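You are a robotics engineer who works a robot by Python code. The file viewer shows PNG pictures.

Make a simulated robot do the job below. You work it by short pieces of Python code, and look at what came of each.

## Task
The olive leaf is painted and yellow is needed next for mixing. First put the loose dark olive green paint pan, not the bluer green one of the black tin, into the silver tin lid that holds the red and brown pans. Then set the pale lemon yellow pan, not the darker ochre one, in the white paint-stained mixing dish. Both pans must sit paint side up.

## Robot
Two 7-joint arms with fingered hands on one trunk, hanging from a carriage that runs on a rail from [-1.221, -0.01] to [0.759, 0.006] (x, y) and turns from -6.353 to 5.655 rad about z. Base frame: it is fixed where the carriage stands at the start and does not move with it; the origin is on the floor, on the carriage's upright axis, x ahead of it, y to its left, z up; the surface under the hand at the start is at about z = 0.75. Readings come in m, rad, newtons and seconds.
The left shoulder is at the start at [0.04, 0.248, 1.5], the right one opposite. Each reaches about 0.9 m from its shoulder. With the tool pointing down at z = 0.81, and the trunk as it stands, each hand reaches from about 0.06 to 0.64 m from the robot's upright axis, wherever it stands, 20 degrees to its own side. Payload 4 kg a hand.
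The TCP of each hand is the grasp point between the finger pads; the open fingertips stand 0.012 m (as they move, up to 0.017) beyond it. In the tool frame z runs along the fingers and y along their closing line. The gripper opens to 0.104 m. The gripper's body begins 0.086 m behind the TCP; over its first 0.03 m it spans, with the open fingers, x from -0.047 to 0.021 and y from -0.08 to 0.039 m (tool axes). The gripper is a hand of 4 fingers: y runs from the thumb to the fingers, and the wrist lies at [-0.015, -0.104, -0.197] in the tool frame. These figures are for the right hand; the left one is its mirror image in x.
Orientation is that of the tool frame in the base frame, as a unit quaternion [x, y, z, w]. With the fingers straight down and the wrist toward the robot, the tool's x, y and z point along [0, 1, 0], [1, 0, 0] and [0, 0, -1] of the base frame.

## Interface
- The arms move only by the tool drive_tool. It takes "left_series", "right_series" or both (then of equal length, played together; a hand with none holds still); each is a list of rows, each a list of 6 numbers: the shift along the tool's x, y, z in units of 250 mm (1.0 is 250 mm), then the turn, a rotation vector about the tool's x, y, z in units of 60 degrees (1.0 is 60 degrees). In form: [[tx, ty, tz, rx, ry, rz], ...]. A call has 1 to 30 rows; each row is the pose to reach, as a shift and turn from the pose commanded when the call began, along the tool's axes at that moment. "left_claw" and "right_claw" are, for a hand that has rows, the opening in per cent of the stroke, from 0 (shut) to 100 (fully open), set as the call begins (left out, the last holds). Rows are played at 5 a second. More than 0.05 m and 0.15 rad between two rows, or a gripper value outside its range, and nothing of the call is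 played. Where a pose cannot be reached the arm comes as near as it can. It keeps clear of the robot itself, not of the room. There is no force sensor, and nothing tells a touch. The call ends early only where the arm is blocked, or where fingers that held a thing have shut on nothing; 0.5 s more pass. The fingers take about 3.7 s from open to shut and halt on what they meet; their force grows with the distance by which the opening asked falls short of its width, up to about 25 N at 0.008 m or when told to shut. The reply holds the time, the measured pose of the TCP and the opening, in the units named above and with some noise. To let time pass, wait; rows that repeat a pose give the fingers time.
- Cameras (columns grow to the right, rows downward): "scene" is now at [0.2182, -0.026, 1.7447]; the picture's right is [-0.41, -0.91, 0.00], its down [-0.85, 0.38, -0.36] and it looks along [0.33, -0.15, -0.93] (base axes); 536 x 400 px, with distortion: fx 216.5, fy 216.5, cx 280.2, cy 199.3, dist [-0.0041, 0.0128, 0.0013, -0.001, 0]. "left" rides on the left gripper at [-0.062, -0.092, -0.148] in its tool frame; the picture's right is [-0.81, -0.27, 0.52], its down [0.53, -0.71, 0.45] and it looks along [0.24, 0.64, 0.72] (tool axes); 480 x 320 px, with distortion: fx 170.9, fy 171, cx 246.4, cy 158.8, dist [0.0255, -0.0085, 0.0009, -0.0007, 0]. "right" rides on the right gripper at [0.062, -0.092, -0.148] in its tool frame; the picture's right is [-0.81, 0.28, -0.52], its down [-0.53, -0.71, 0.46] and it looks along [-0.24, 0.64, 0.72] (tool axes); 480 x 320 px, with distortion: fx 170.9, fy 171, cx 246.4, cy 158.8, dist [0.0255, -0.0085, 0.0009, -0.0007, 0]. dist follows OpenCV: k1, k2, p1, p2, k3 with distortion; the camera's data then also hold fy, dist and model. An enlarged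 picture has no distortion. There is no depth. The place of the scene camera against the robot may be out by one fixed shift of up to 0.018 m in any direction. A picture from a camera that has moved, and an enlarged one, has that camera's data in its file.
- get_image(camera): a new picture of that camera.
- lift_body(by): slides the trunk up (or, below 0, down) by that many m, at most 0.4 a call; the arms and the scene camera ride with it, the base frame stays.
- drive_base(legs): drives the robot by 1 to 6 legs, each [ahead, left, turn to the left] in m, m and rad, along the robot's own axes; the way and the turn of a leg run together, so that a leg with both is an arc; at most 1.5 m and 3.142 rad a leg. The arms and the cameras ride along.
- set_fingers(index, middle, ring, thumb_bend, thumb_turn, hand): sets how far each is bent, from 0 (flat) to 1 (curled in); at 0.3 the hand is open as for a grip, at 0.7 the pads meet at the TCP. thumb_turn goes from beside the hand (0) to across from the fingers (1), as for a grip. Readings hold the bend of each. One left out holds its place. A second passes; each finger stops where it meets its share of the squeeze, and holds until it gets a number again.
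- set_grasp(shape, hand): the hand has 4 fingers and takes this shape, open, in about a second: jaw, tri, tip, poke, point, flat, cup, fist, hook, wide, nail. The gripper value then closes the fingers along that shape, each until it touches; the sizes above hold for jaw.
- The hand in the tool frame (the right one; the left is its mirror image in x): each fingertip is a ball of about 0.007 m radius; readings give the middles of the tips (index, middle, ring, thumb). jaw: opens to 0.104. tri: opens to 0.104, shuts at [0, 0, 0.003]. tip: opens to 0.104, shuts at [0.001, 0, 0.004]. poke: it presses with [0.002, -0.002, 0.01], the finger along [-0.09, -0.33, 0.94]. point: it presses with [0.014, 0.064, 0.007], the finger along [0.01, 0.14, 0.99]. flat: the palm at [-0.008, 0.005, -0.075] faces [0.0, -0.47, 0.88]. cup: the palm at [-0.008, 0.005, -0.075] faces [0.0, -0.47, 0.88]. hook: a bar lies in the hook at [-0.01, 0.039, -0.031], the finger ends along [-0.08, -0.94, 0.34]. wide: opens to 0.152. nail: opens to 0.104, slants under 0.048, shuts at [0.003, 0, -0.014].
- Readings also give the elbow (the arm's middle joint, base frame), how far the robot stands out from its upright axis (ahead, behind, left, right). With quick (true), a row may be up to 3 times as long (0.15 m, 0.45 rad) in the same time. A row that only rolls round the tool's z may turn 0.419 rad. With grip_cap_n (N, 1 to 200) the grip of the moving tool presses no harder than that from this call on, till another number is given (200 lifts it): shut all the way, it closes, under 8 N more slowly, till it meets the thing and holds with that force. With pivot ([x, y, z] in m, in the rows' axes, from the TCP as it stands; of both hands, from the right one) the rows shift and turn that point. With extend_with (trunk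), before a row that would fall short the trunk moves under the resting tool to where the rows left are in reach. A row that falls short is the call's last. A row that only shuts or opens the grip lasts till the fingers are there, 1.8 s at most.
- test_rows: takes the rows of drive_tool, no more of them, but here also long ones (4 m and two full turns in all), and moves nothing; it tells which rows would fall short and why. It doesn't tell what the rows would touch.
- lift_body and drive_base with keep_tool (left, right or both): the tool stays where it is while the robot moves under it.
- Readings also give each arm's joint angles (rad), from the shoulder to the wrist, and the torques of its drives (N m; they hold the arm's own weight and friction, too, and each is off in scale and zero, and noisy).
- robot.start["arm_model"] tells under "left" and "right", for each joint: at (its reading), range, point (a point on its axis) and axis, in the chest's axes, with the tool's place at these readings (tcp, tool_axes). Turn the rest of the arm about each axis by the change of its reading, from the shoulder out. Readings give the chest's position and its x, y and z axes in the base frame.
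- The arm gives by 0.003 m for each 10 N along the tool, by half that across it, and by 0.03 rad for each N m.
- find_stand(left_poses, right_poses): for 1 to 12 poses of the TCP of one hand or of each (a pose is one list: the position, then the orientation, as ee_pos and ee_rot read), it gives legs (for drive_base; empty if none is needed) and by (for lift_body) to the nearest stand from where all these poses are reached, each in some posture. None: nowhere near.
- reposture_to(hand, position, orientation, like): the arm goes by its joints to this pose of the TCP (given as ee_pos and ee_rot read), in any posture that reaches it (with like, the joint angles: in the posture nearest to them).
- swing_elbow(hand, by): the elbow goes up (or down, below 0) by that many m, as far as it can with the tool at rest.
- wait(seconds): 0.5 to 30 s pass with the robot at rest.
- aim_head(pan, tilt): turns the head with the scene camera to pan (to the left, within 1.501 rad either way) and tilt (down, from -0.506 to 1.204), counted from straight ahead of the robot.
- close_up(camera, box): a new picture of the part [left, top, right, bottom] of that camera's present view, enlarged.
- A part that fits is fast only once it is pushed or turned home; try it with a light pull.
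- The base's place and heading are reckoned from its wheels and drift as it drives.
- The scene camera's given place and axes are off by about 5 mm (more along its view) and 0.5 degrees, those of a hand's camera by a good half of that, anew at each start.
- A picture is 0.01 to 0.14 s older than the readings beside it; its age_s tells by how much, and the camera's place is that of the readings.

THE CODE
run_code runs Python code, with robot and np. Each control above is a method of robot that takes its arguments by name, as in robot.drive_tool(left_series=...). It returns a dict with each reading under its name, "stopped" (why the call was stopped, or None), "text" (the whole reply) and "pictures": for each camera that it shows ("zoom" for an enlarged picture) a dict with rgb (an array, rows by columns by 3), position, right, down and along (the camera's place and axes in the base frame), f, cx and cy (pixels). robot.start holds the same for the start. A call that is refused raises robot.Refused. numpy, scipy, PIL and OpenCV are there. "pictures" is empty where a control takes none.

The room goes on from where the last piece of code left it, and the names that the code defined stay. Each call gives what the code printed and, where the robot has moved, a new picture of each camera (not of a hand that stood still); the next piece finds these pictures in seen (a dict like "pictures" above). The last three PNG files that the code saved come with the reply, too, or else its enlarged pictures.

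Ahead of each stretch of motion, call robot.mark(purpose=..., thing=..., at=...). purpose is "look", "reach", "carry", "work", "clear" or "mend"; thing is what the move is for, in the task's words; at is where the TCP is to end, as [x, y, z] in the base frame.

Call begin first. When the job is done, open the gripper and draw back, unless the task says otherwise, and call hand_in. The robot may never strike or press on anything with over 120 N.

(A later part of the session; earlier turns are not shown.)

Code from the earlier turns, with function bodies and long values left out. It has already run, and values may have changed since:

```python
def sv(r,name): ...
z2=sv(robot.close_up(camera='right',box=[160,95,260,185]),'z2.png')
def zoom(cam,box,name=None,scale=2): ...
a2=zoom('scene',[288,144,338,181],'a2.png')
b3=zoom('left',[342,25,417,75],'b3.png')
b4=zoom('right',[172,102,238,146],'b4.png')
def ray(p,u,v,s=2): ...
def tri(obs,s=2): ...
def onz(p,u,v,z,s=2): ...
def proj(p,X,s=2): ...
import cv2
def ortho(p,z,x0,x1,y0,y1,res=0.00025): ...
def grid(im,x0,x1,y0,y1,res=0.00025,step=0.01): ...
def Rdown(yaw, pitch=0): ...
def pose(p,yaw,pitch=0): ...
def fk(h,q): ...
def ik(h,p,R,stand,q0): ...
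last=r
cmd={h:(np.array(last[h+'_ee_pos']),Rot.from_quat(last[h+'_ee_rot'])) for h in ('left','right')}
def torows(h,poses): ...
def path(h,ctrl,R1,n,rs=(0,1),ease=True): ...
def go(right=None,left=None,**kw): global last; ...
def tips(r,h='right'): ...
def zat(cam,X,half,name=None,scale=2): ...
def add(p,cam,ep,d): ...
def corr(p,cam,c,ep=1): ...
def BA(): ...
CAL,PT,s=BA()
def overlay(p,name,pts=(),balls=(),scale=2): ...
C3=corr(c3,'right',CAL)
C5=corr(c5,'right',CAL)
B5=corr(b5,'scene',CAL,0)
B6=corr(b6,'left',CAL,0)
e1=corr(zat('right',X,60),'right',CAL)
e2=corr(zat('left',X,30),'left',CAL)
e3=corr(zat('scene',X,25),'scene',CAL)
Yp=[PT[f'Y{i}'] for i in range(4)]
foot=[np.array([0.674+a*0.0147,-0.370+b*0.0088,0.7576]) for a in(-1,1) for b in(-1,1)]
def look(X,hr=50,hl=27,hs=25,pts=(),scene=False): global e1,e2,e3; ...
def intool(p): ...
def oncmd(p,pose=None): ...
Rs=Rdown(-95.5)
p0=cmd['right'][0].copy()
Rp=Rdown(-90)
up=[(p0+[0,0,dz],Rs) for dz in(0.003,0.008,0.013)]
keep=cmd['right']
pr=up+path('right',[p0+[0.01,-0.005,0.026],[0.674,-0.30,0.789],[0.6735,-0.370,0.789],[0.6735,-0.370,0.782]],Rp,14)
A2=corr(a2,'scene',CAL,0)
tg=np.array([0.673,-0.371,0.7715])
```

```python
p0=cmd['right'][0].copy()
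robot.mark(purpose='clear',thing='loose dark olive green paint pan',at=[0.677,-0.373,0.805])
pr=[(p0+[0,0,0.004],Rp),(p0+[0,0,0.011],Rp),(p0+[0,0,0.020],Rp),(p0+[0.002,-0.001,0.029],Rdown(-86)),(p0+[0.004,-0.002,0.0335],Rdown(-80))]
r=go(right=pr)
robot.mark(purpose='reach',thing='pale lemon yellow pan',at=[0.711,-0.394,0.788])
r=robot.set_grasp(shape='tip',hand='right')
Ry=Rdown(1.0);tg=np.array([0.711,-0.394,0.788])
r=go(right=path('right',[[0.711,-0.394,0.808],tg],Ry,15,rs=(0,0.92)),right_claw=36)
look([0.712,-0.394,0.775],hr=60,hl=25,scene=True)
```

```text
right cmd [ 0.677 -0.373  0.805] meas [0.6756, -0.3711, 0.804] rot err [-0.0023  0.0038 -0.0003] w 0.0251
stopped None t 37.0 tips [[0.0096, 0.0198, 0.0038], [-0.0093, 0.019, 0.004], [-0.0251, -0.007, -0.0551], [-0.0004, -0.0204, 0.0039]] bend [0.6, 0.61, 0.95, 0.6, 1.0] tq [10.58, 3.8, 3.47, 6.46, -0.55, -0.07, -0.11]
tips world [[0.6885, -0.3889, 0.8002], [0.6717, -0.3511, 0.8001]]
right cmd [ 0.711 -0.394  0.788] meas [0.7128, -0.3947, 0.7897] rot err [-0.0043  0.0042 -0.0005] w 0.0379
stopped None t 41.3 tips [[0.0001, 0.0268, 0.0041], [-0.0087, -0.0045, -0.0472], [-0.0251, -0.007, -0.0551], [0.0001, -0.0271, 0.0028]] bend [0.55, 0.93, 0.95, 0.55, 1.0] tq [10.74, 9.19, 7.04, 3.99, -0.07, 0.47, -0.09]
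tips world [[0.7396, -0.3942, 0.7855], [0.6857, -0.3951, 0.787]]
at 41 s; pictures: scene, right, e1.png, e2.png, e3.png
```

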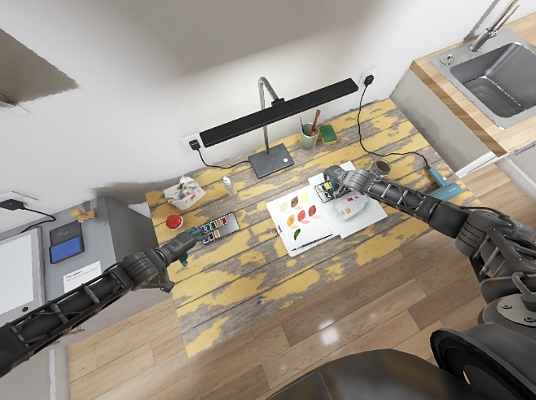

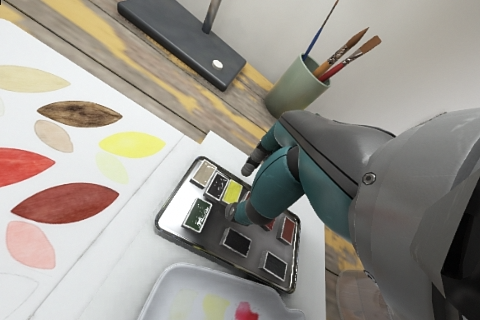

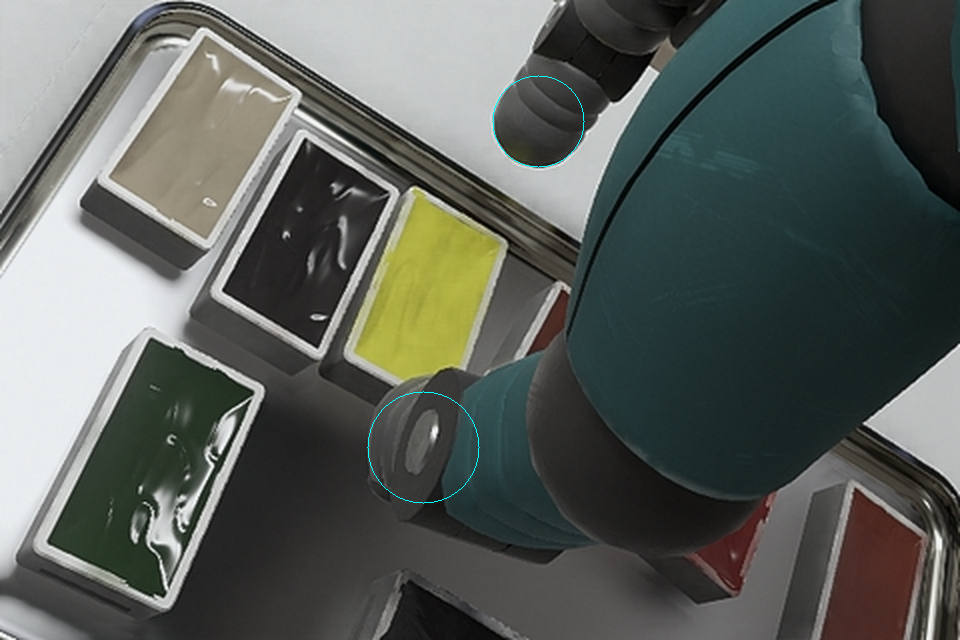

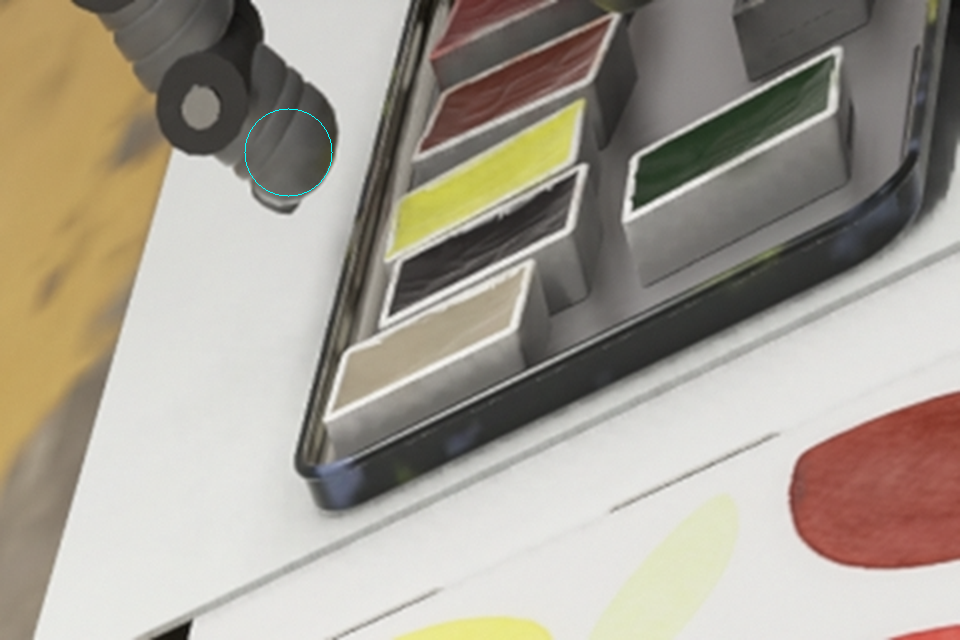

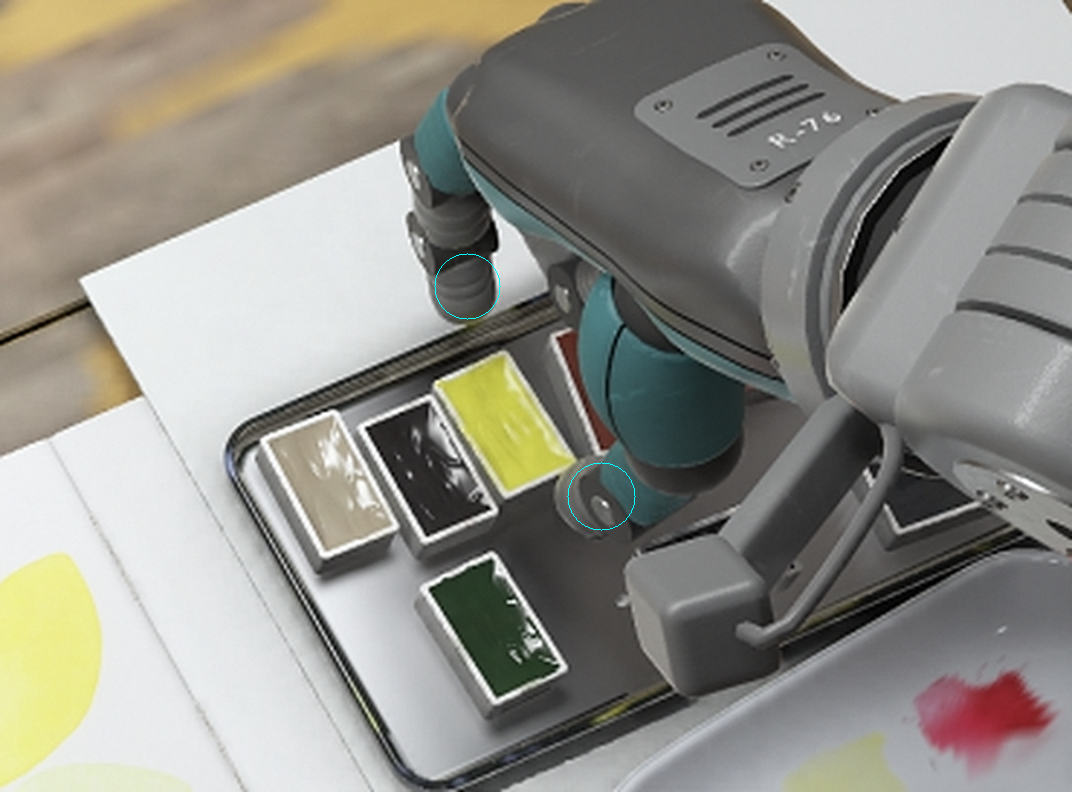

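```python
Yn=[]
for nm,a,b,c in [('Y0',(410,185),(384,262),(431,381)),('Y1',(510,242),(393,200),(505,349)),('Y3',(344,354),(577,162),(506,499)),('green',(150,326),(623,221),(418,586)),('green2',(31,546),(833,116),(496,709)),('green3',(167,612),(840,45),(569,668)),('green4',(267,386),(630,157),(495,551)),('ball',(538,122),(290,152),(464,290))]:
    x,e=tri([(e1,*a),(e2,*b),(e3,*c)]);print(nm,x,e,tri([(e1,*a),(e2,*b)])[0],tri([(e1,*a),(e3,*c)])[0]);Yn.append(x)
s1=corr(zat('left',[0.738,-0.394,0.785],12,'s1.png'),'left',CAL)
s2=corr(zat('left',[0.712,-0.394,0.787],22),'left',CAL)
T2=tips(last);overlay(s2,'s2.png',[T2[0]-[0,0,0.007],T2[3]-[0,0,0.007],T2[0]-[0.007,0,0],T2[3]+[0.007,0,0],T2[0],T2[3]]+Yn[:3],T2[[0,3]])
overlay(s1,'s1.png',[Yn[-1],Yn[-1]-[0,0,0.007],Yn[-1]-[0.007,0,0]]+Yn[:3],[Yn[-1]])
```

```text
Y0 [ 0.7285 -0.384   0.7693] [0.0006 0.0003 0.0008] [ 0.7284 -0.3846  0.7692] [ 0.7302 -0.385   0.7661]
Y1 [ 0.7291 -0.402   0.7694] [0.0009 0.0001 0.0009] [ 0.7295 -0.4031  0.7691] [ 0.7294 -0.4023  0.7687]
Y3 [ 0.6989 -0.3853  0.7688] [0.0009 0.0005 0.0007] [ 0.6991 -0.386   0.7687] [ 0.6995 -0.3856  0.7679]
green [ 0.689  -0.3596  0.7689] [0.001  0.0005 0.0012] [ 0.689  -0.3606  0.7688] [ 0.6916 -0.3612  0.7621]
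green2 [ 0.6592 -0.3606  0.7683] [0.0008 0.0002 0.0008] [ 0.6595 -0.3611  0.7683] [ 0.6604 -0.3618  0.7633]
green3 [ 0.6598 -0.3784  0.769 ] [0.0006 0.0003 0.0007] [ 0.6598 -0.379   0.7689] [ 0.6621 -0.3809  0.7608]
green4 [ 0.6896 -0.3774  0.7691] [0.0008 0.0002 0.0007] [ 0.6898 -0.378   0.769 ] [ 0.6907 -0.3782  0.7662]
ball [ 0.7391 -0.3937  0.7856] [0.0005 0.     0.0005] [ 0.7394 -0.3943  0.7854] [ 0.739  -0.3936  0.7859]
at 41 s; pictures: s2.png, s1.png
```

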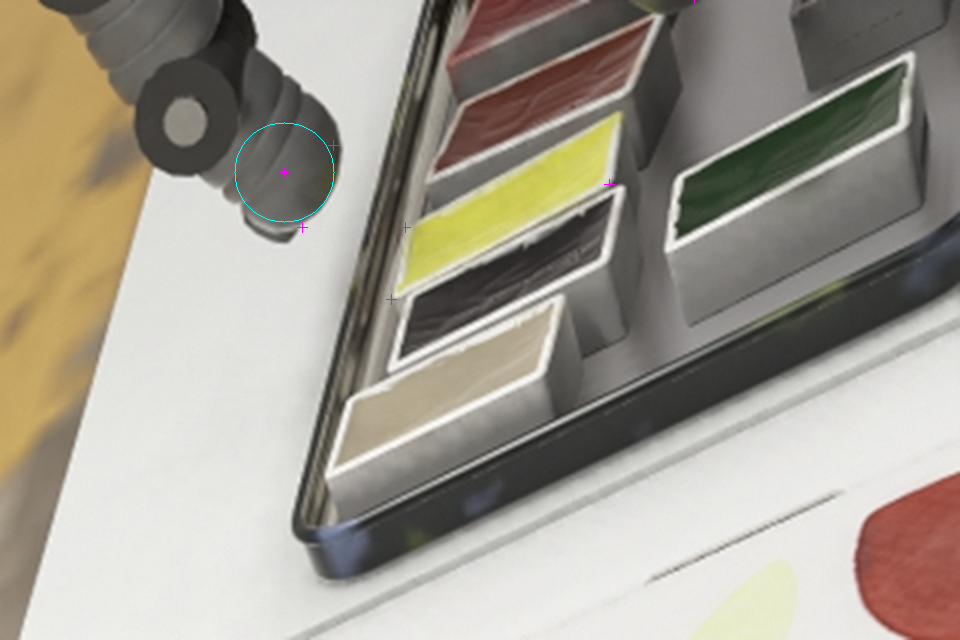

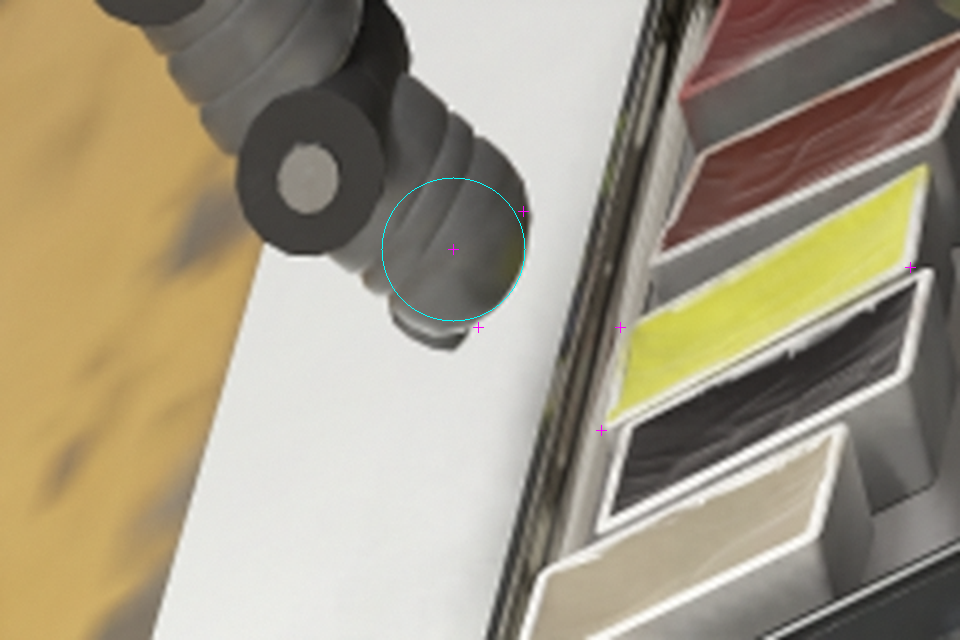

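```python
off=np.array([0.0283,0,-0.0025]);Ry=Rdown(-0.5)
way=[(0.7383,0.783),(0.7368,0.778),(0.7357,0.7752),(0.7343,0.7741),(0.732,0.7737),(0.7293,0.7737),(0.7267,0.7737),(0.7247,0.7737)]
pr=[(np.array([x,-0.3932,z])-off,Ry) for x,z in way]
robot.mark(purpose='work',thing='pale lemon yellow pan',at=pr[-1][0].round(4).tolist())
r=go(right=pr)
look([0.708,-0.394,0.772],hr=55,hl=20,hs=20,scene=True,pts=Yn[:3])
```

```text
right cmd [ 0.6964 -0.3932  0.7762] meas [0.6974, -0.3926, 0.7756] rot err [-0.0014  0.0014  0.0031] w 0.0379
stopped None t 43.3 tips [[0.0001, 0.0268, 0.0041], [-0.0087, -0.0045, -0.0472], [-0.0251, -0.007, -0.0551], [0.0001, -0.0271, 0.0028]] bend [0.55, 0.93, 0.95, 0.55, 1.0] tq [9.79, 8.94, 6.94, 4.1, -0.16, 0.49, -0.07]
tips world [[0.7242, -0.3927, 0.7715], [0.6703, -0.3924, 0.7728]]
at 43 s; pictures: scene, right, e1.png, e2.png, e3.png
```

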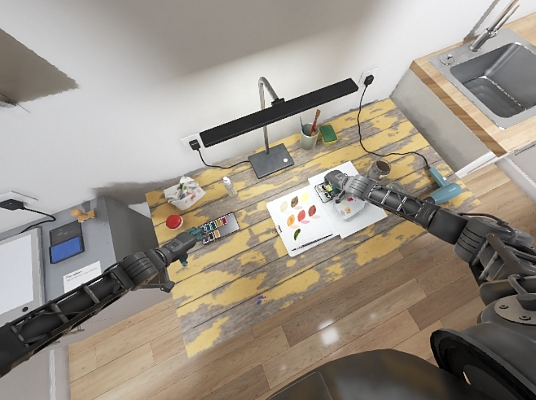

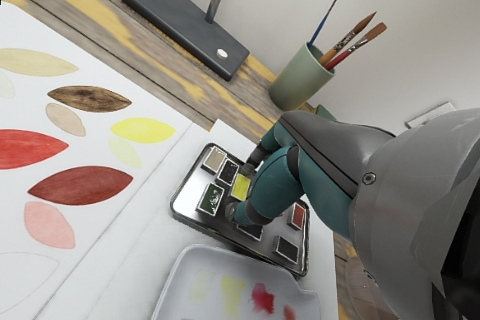

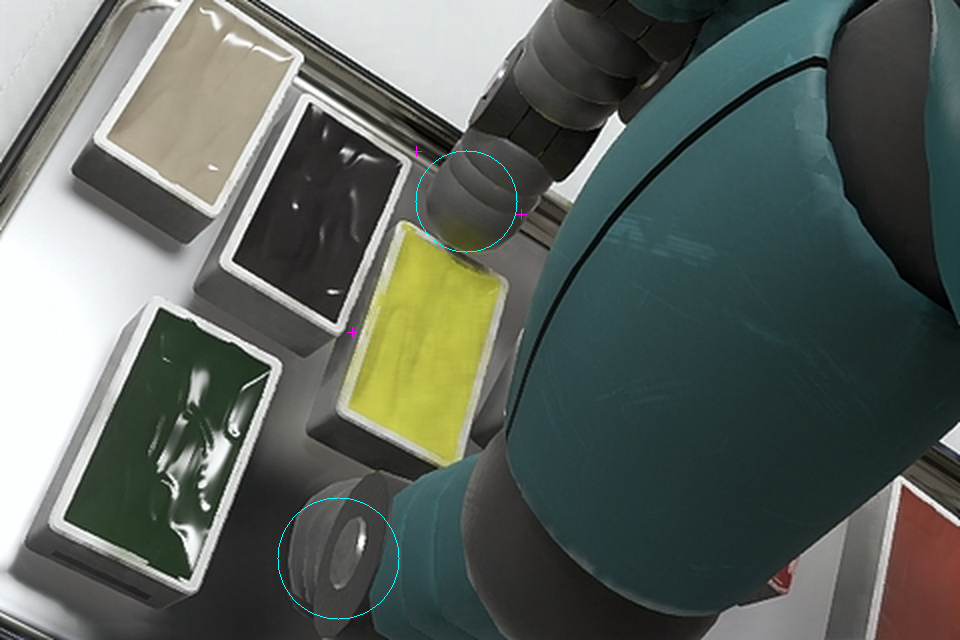

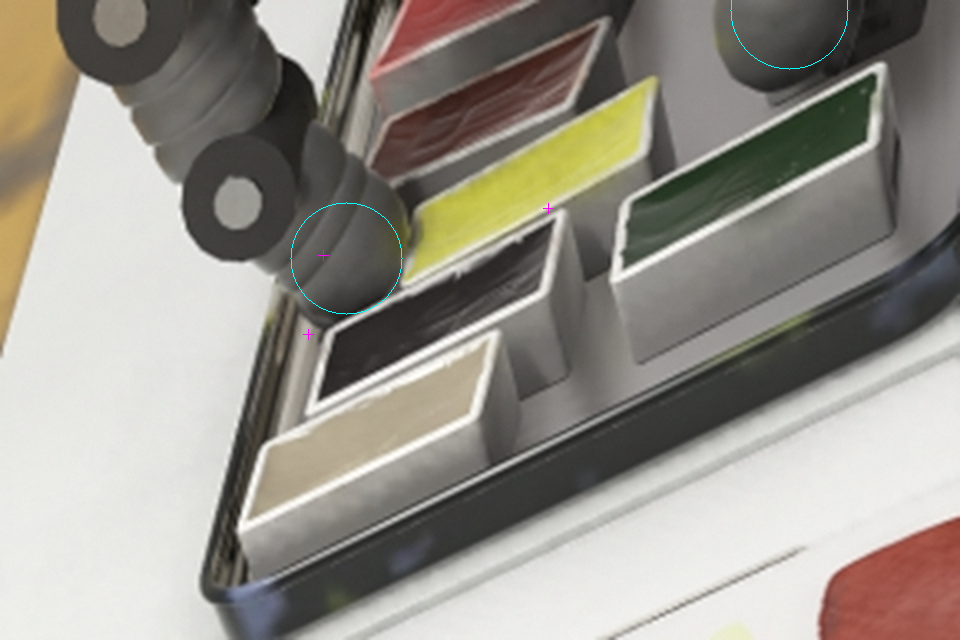

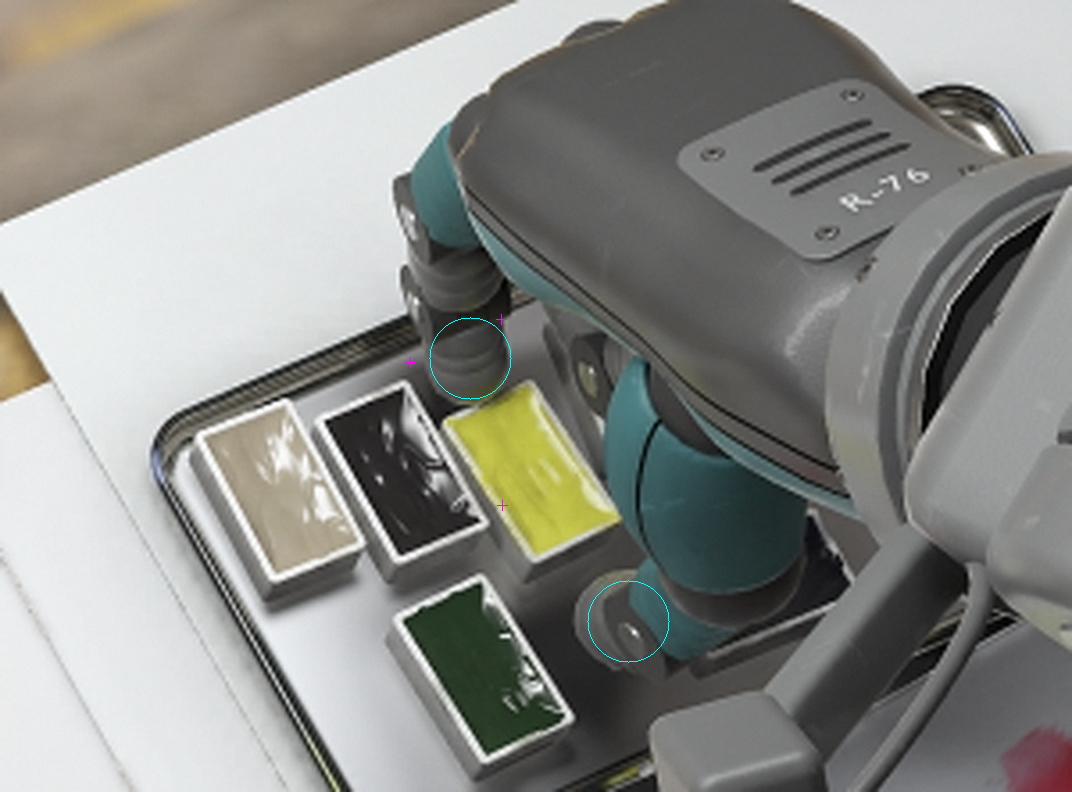

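```python
Ym=[]
for nm,a,b,c in [('Y0',(400,220),(402,285),(440,417)),('Y1',(510,281),(412,209),(531,378)),('Y3',(336,413),(649,153),(535,566)),('ball',(475,199),(350,250),(468,364)),('idx pin',(492,82),(238,203),(415,308))]:
    x,e=tri([(e1,*a),(e2,*b),(e3,*c)]);print(nm,x,e,tri([(e2,*b),(e3,*c)])[0]);Ym.append(x)
print('Y2',tri([(e2,657,73),(e3,625,524)]))
print('thumb pin',tri([(e1,349,552),(e3,629,632)]))
print('thumb ball',tri([(e2,779,22),(e3,620,617),(e1,345,548)]))
d=Ym[0]-Ym[2];print(np.degrees(np.arctan2(d[1],d[0])))
print([onz(e3,*uv,0.7692) for uv in [(440,417),(531,378),(625,524),(535,566),(690,662)]])
print([onz(e1,*uv,0.7692) for uv in [(400,220),(510,281),(336,413)]],onz(e1,475,199,0.773))
E1=corr(zat('right',[0.6,-0.43,0.765],85,'s1.png'),'right',CAL);E2=corr(zat('left',[0.6,-0.43,0.765],30,'s2.png'),'left',CAL);E3=corr(zat('scene',[0.6,-0.43,0.765],25,'s3.png'),'scene',CAL)
```

```text
Y0 [ 0.7172 -0.3847  0.769 ] [0.0009 0.0005 0.001 ] [ 0.7168 -0.3835  0.7696]
Y1 [ 0.7177 -0.4024  0.7693] [0.0011 0.0001 0.0011] [ 0.7173 -0.4011  0.7696]
Y3 [ 0.6871 -0.386   0.7689] [0.0013 0.0003 0.0011] [ 0.6865 -0.3848  0.7693]
ball [ 0.7235 -0.3924  0.7726] [0.0012 0.0004 0.0009] [ 0.723  -0.3914  0.7726]
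idx pin [ 0.7317 -0.384   0.786 ] [0.001 0.    0.001] [ 0.7313 -0.3827  0.7864]
Y2 (array([ 0.6871, -0.4022,  0.7697]), array([0.0002, 0.0002]))
thumb pin (array([ 0.6648, -0.3867,  0.7875]), array([0.001, 0.001]))
thumb ball (array([ 0.6717, -0.3924,  0.7722]), array([0.0002, 0.0005, 0.0005]))
2.452020244184125
[array([ 0.7174, -0.3837,  0.7692]), array([ 0.7174, -0.4013,  0.7692]), array([ 0.687 , -0.4024,  0.7692]), array([ 0.6866, -0.3848,  0.7692]), array([ 0.6605, -0.3997,  0.7692])]
[array([ 0.7173, -0.3856,  0.7692]), array([ 0.7184, -0.4036,  0.7692]), array([ 0.6878, -0.3871,  0.7692])] [ 0.7242 -0.3933  0.773 ]
at 43 s; pictures: s1.png, s2.png, s3.png
```

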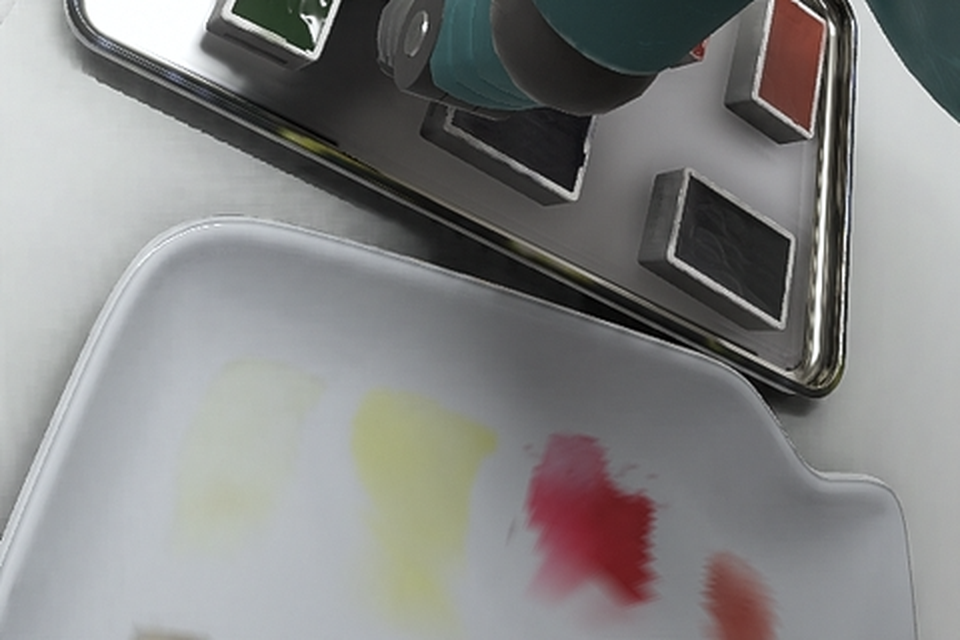

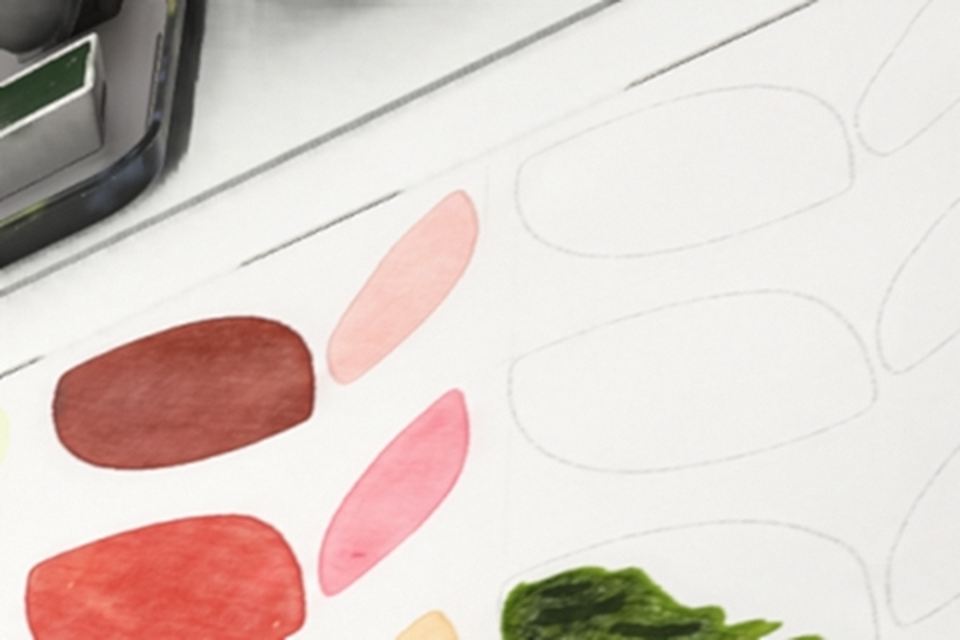

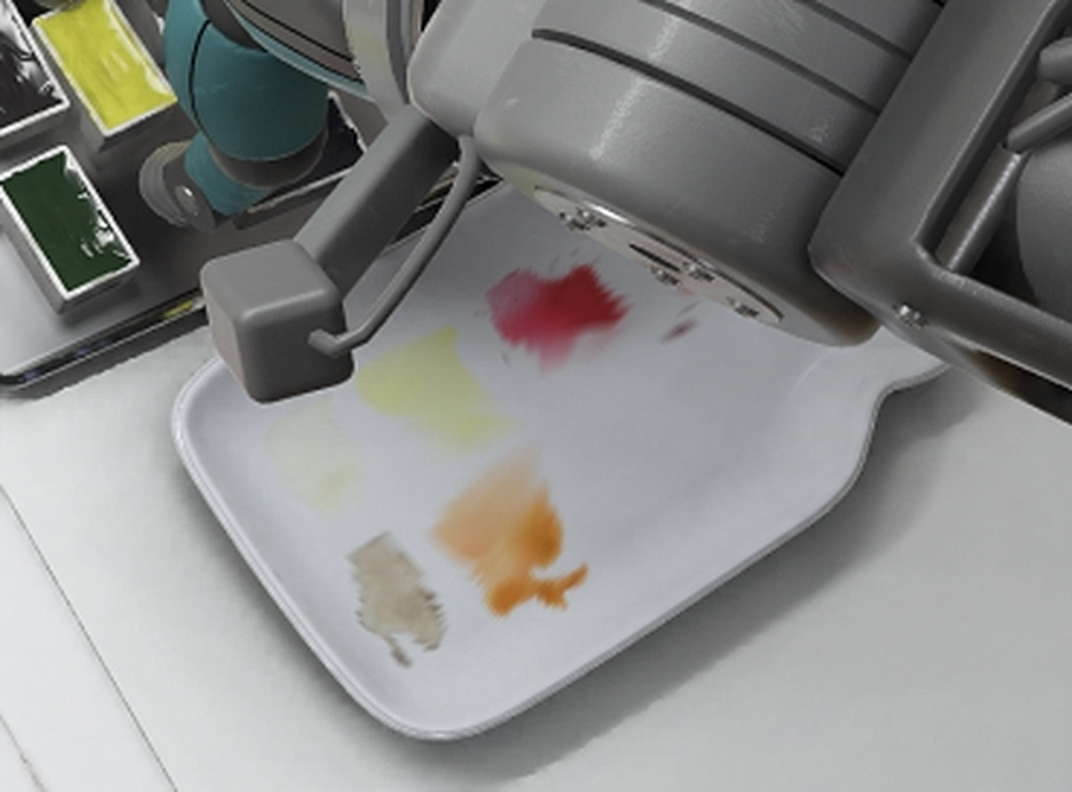

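```python
def shift(pa,pb,z,B):
    A=ortho(pa,z,*B,res=0.0002).astype('f4');Bm=ortho(pb,z,*B,res=0.0002).astype('f4')
    f=lambda I,red:((I[...,0]-I[...,1])/(I.sum(-1)+30) if red else I.mean(-1)).astype('f4')
    red=B[0]<0.63;A=f(A,red);Bm=f(Bm,red);m=22
    c=cv2.matchTemplate(A,Bm[m:-m,m:-m],cv2.TM_CCOEFF_NORMED);i=np.unravel_index(c.argmax(),c.shape)
    return (np.array(i)-m)*0.2,round(float(c.max()),2)
Bd=(0.598,0.636,-0.474,-0.432)
Z2=corr(z2,'right',CAL,0)
print('ref corners',onz(E1,783,328,0.7692),onz(B6,630,140,0.7692),onz(C3,674,550,0.7692),onz(B5,580,99,0.7692))
print('ref corners',onz(E1,668,263,0.7692),onz(B6,508,218,0.7692),onz(C3,577,486,0.7692),onz(B5,477,135,0.7692))
for z in (0.761,0.763,0.765,0.767): print(z,'E1-B6',shift(E1,B6,z,Bd),'C5-B6',shift(C5,B6,z,Bd),'B5-B6',shift(B5,B6,z,Bd),'E1-C5',shift(E1,C5,z,Bd))
Ry=Rdown(1.0);p0=cmd['right'][0].copy();tg=np.array([0.7003,-0.3942,0.7705])
robot.mark(purpose='reach',thing='pale lemon yellow pan',at=tg.tolist())
r=go(right=[(np.array([0.6985,-0.3937,0.7762]),Rdown(0.2)),(np.array([0.7,-0.3942,0.7752]),Ry),(np.array([0.7003,-0.3942,0.7725]),Ry),(tg,Ry)])
look([0.702,-0.394,0.768],hr=50,hl=20,hs=20,scene=True)
```

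```text
ref corners [ 0.6565 -0.486   0.7692] [ 0.6544 -0.4827  0.7692] [ 0.6541 -0.4851  0.7692] [ 0.6554 -0.4839  0.7692]
ref corners [ 0.6575 -0.4569  0.7692] [ 0.6553 -0.4525  0.7692] [ 0.6567 -0.4563  0.7692] [ 0.657  -0.454   0.7692]
0.761 E1-B6 (array([-0.4,  3. ]), 1.0) C5-B6 (array([0.2, 0.6]), 0.99) B5-B6 (array([-0.4,  0. ]), 1.0) E1-C5 (array([-0.6,  2.4]), 0.99)
0.763 E1-B6 (array([-1.8,  3.4]), 1.0) C5-B6 (array([-0.6,  2.6]), 0.99) B5-B6 (array([-1.2,  1.2]), 1.0) E1-C5 (array([-1.2,  1. ]), 0.99)
0.765 E1-B6 (array([-3.2,  4. ]), 1.0) C5-B6 (array([-1.6,  4.4]), 0.99) B5-B6 (array([-1.8,  2.4]), 1.0) E1-C5 (array([-1.6, -0.4]), 0.99)
0.767 E1-B6 (array([-4.4,  4.4]), 1.0) C5-B6 (array([-2.6,  4.4]), 0.93) B5-B6 (array([-2.6,  3.8]), 1.0) E1-C5 (array([-2. , -1.6]), 0.99)
right cmd [ 0.7003 -0.3942  0.7705] meas [0.6992, -0.3938, 0.7711] rot err [-0.0015  0.0042 -0.0033] w 0.0379
stopped None t 44.5 tips [[0.0001, 0.0268, 0.0041], [-0.0087, -0.0045, -0.0472], [-0.0251, -0.007, -0.0551], [0.0001, -0.0271, 0.0028]] bend [0.55, 0.93, 0.95, 0.55, 1.0] tq [9.47, 10.09, 6.23, 3.27, -0.03, 0.51, -0.14]
tips world [[0.726, -0.3933, 0.7669], [0.6721, -0.3941, 0.7684]]
at 44 s; pictures: scene, right, e1.png, e2.png, e3.png
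```

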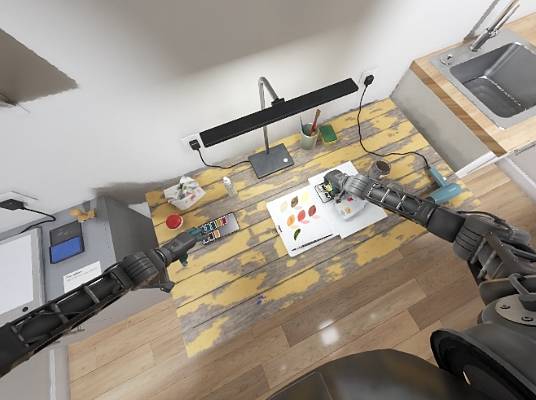

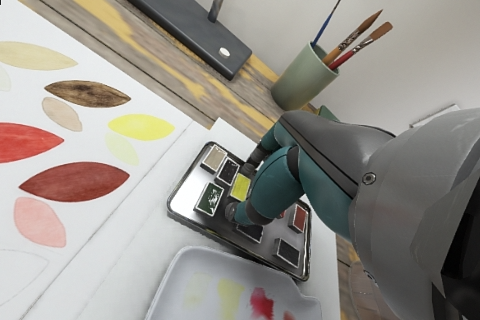

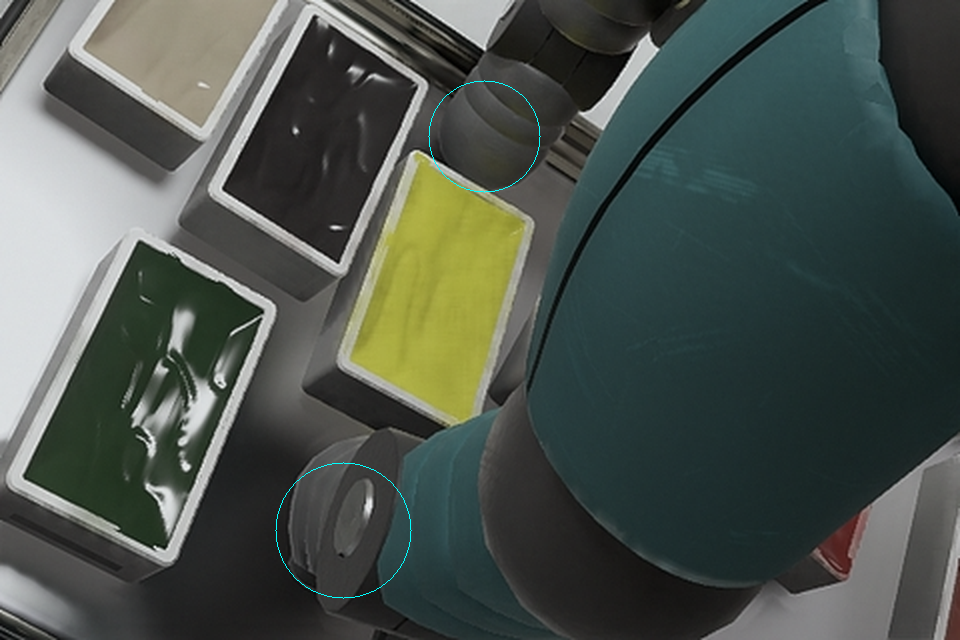

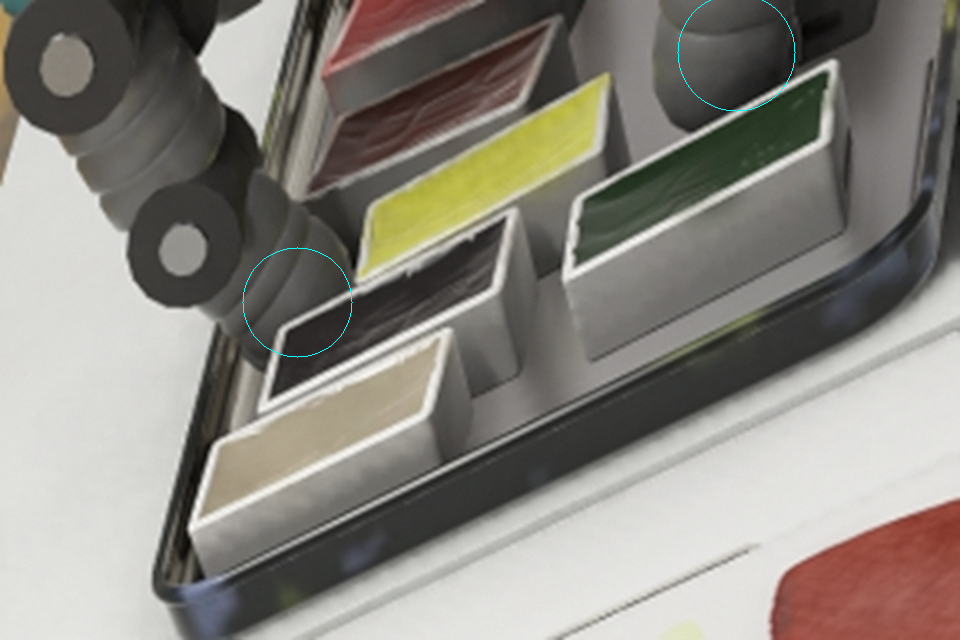

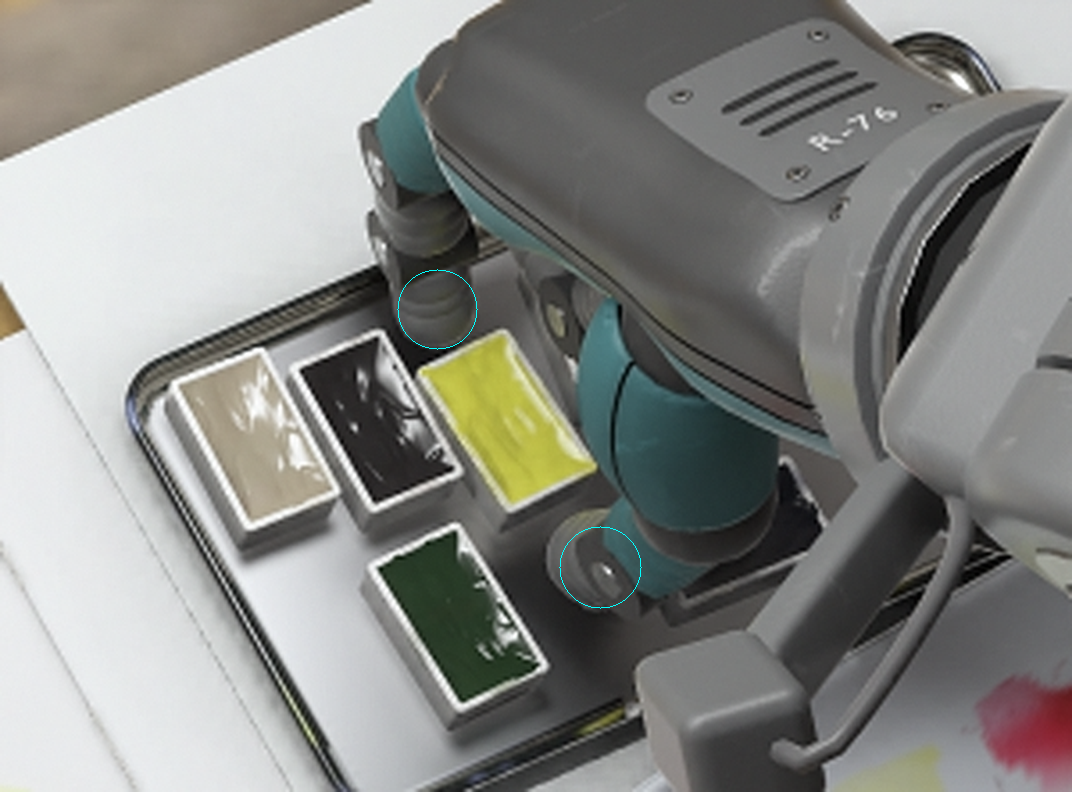

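```python
r=go(right=[cmd['right']],right_claw=0,grip_cap_n=3)
look([0.702,-0.394,0.768],hr=50,hl=20,hs=20,scene=True)
BOX=[185,150,295,223]
ref=robot.close_up(camera='right',box=BOX)['pictures']['zoom']
```

```text
right cmd [ 0.7003 -0.3942  0.7705] meas [0.6992, -0.3938, 0.7715] rot err [-0.0015  0.0042 -0.0033] w 0.0235
stopped None t 45.8 tips [[0.0003, 0.0206, 0.005], [-0.0091, -0.0039, -0.0522], [-0.0242, -0.0064, -0.0599], [0.0, -0.0224, 0.0029]] bend [0.59, 0.96, 0.98, 0.6, 1.0] tq [9.15, 10.01, 6.16, 3.38, -0.1, 0.33, -0.15]
tips world [[0.7198, -0.3932, 0.7664], [0.6768, -0.3941, 0.7687]]
at 46 s; pictures: scene, right, e1.png, e2.png, e3.png
```

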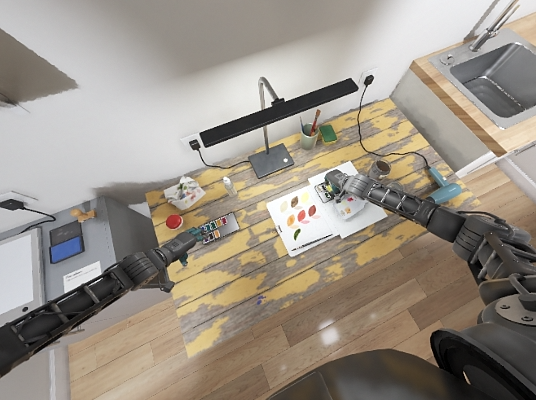

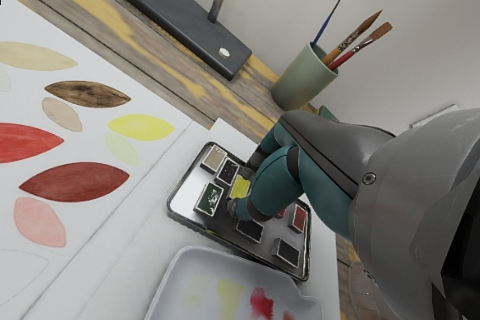

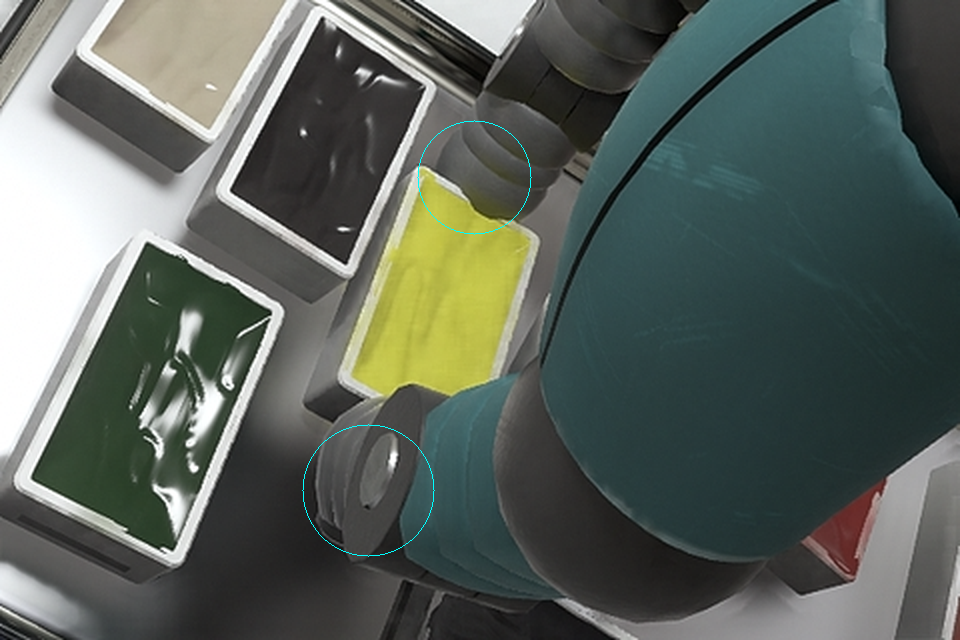

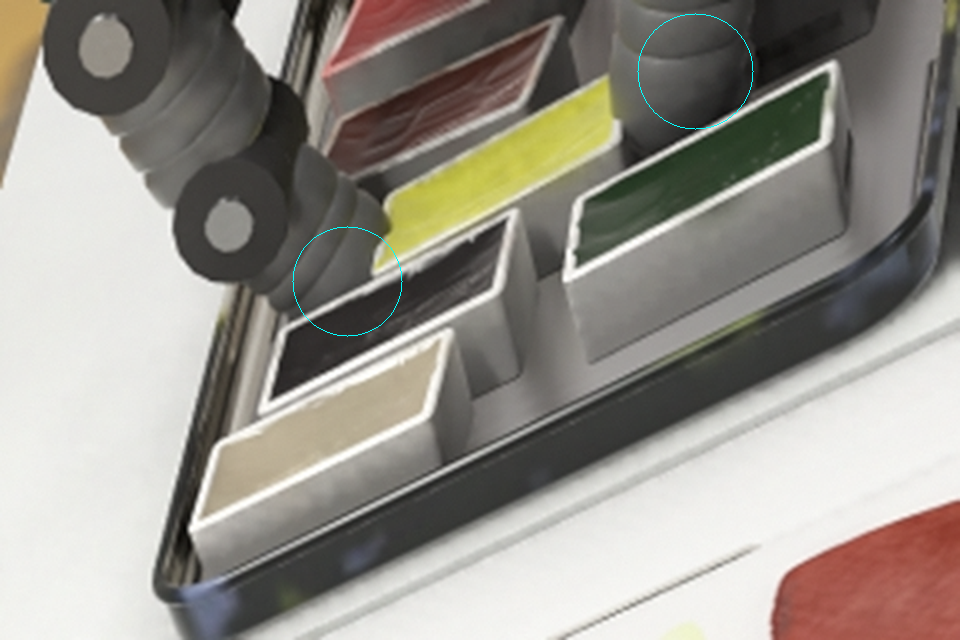

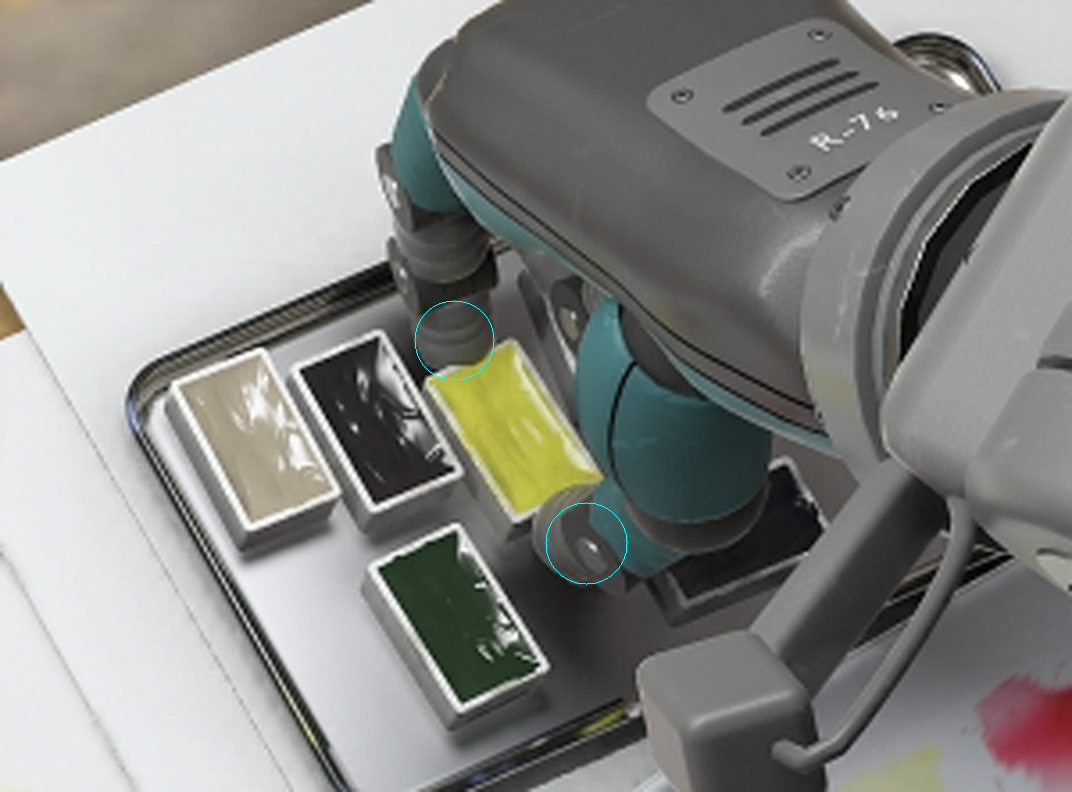

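```python
tg=np.array([0.595,-0.438,0.7745])
robot.mark(purpose='carry',thing='pale lemon yellow pan',at=tg.tolist())
p0=cmd['right'][0].copy()
up=[(p0+[0,0,dz],Ry) for dz in(0.003,0.009,0.015)]
keep=cmd['right'];cmd['right']=up[-1]
mid=path('right',[p0+[0,0,0.027],tg+[0,0,0.026],tg+[0,0,0.009]],Ry,8)
cmd['right']=keep
pr=up+mid+[(tg+[0,0,0.004],Ry),(tg+[0,0,0.001],Ry),(tg,Ry)]
print(np.array([p for p,_ in pr]))
r=go(right=pr)
look(tg-[0,0,0.004],hr=60,hl=20,hs=22,scene=True)
```

```text
[[ 0.7003 -0.3942  0.7735]
 [ 0.7003 -0.3942  0.7795]
 [ 0.7003 -0.3942  0.7855]
 [ 0.6937 -0.397   0.7903]
 [ 0.6809 -0.4023  0.7931]
 [ 0.6648 -0.409   0.7948]
 [ 0.6471 -0.4163  0.7954]
 [ 0.6294 -0.4237  0.7948]
 [ 0.6133 -0.4304  0.793 ]
 [ 0.6007 -0.4356  0.7895]
 [ 0.595  -0.438   0.7835]
 [ 0.595  -0.438   0.7785]
 [ 0.595  -0.438   0.7755]
 [ 0.595  -0.438   0.7745]]
right cmd [ 0.595  -0.438   0.7745] meas [0.5955, -0.4374, 0.7764] rot err [-0.0029  0.0028 -0.0033] w 0.0231
stopped None t 49.0 tips [[-0.0005, 0.0192, 0.0036], [-0.0091, -0.0039, -0.0522], [-0.0242, -0.0064, -0.0599], [0.0, -0.0224, 0.0029]] bend [0.59, 0.96, 0.98, 0.6, 1.0] tq [4.77, 10.47, 6.23, 3.71, -0.09, 0.33, -0.08]
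tips world [[0.6147, -0.4376, 0.7727], [0.5731, -0.4377, 0.7736]]
at 49 s; pictures: scene, right, e1.png, e2.png, e3.png
```

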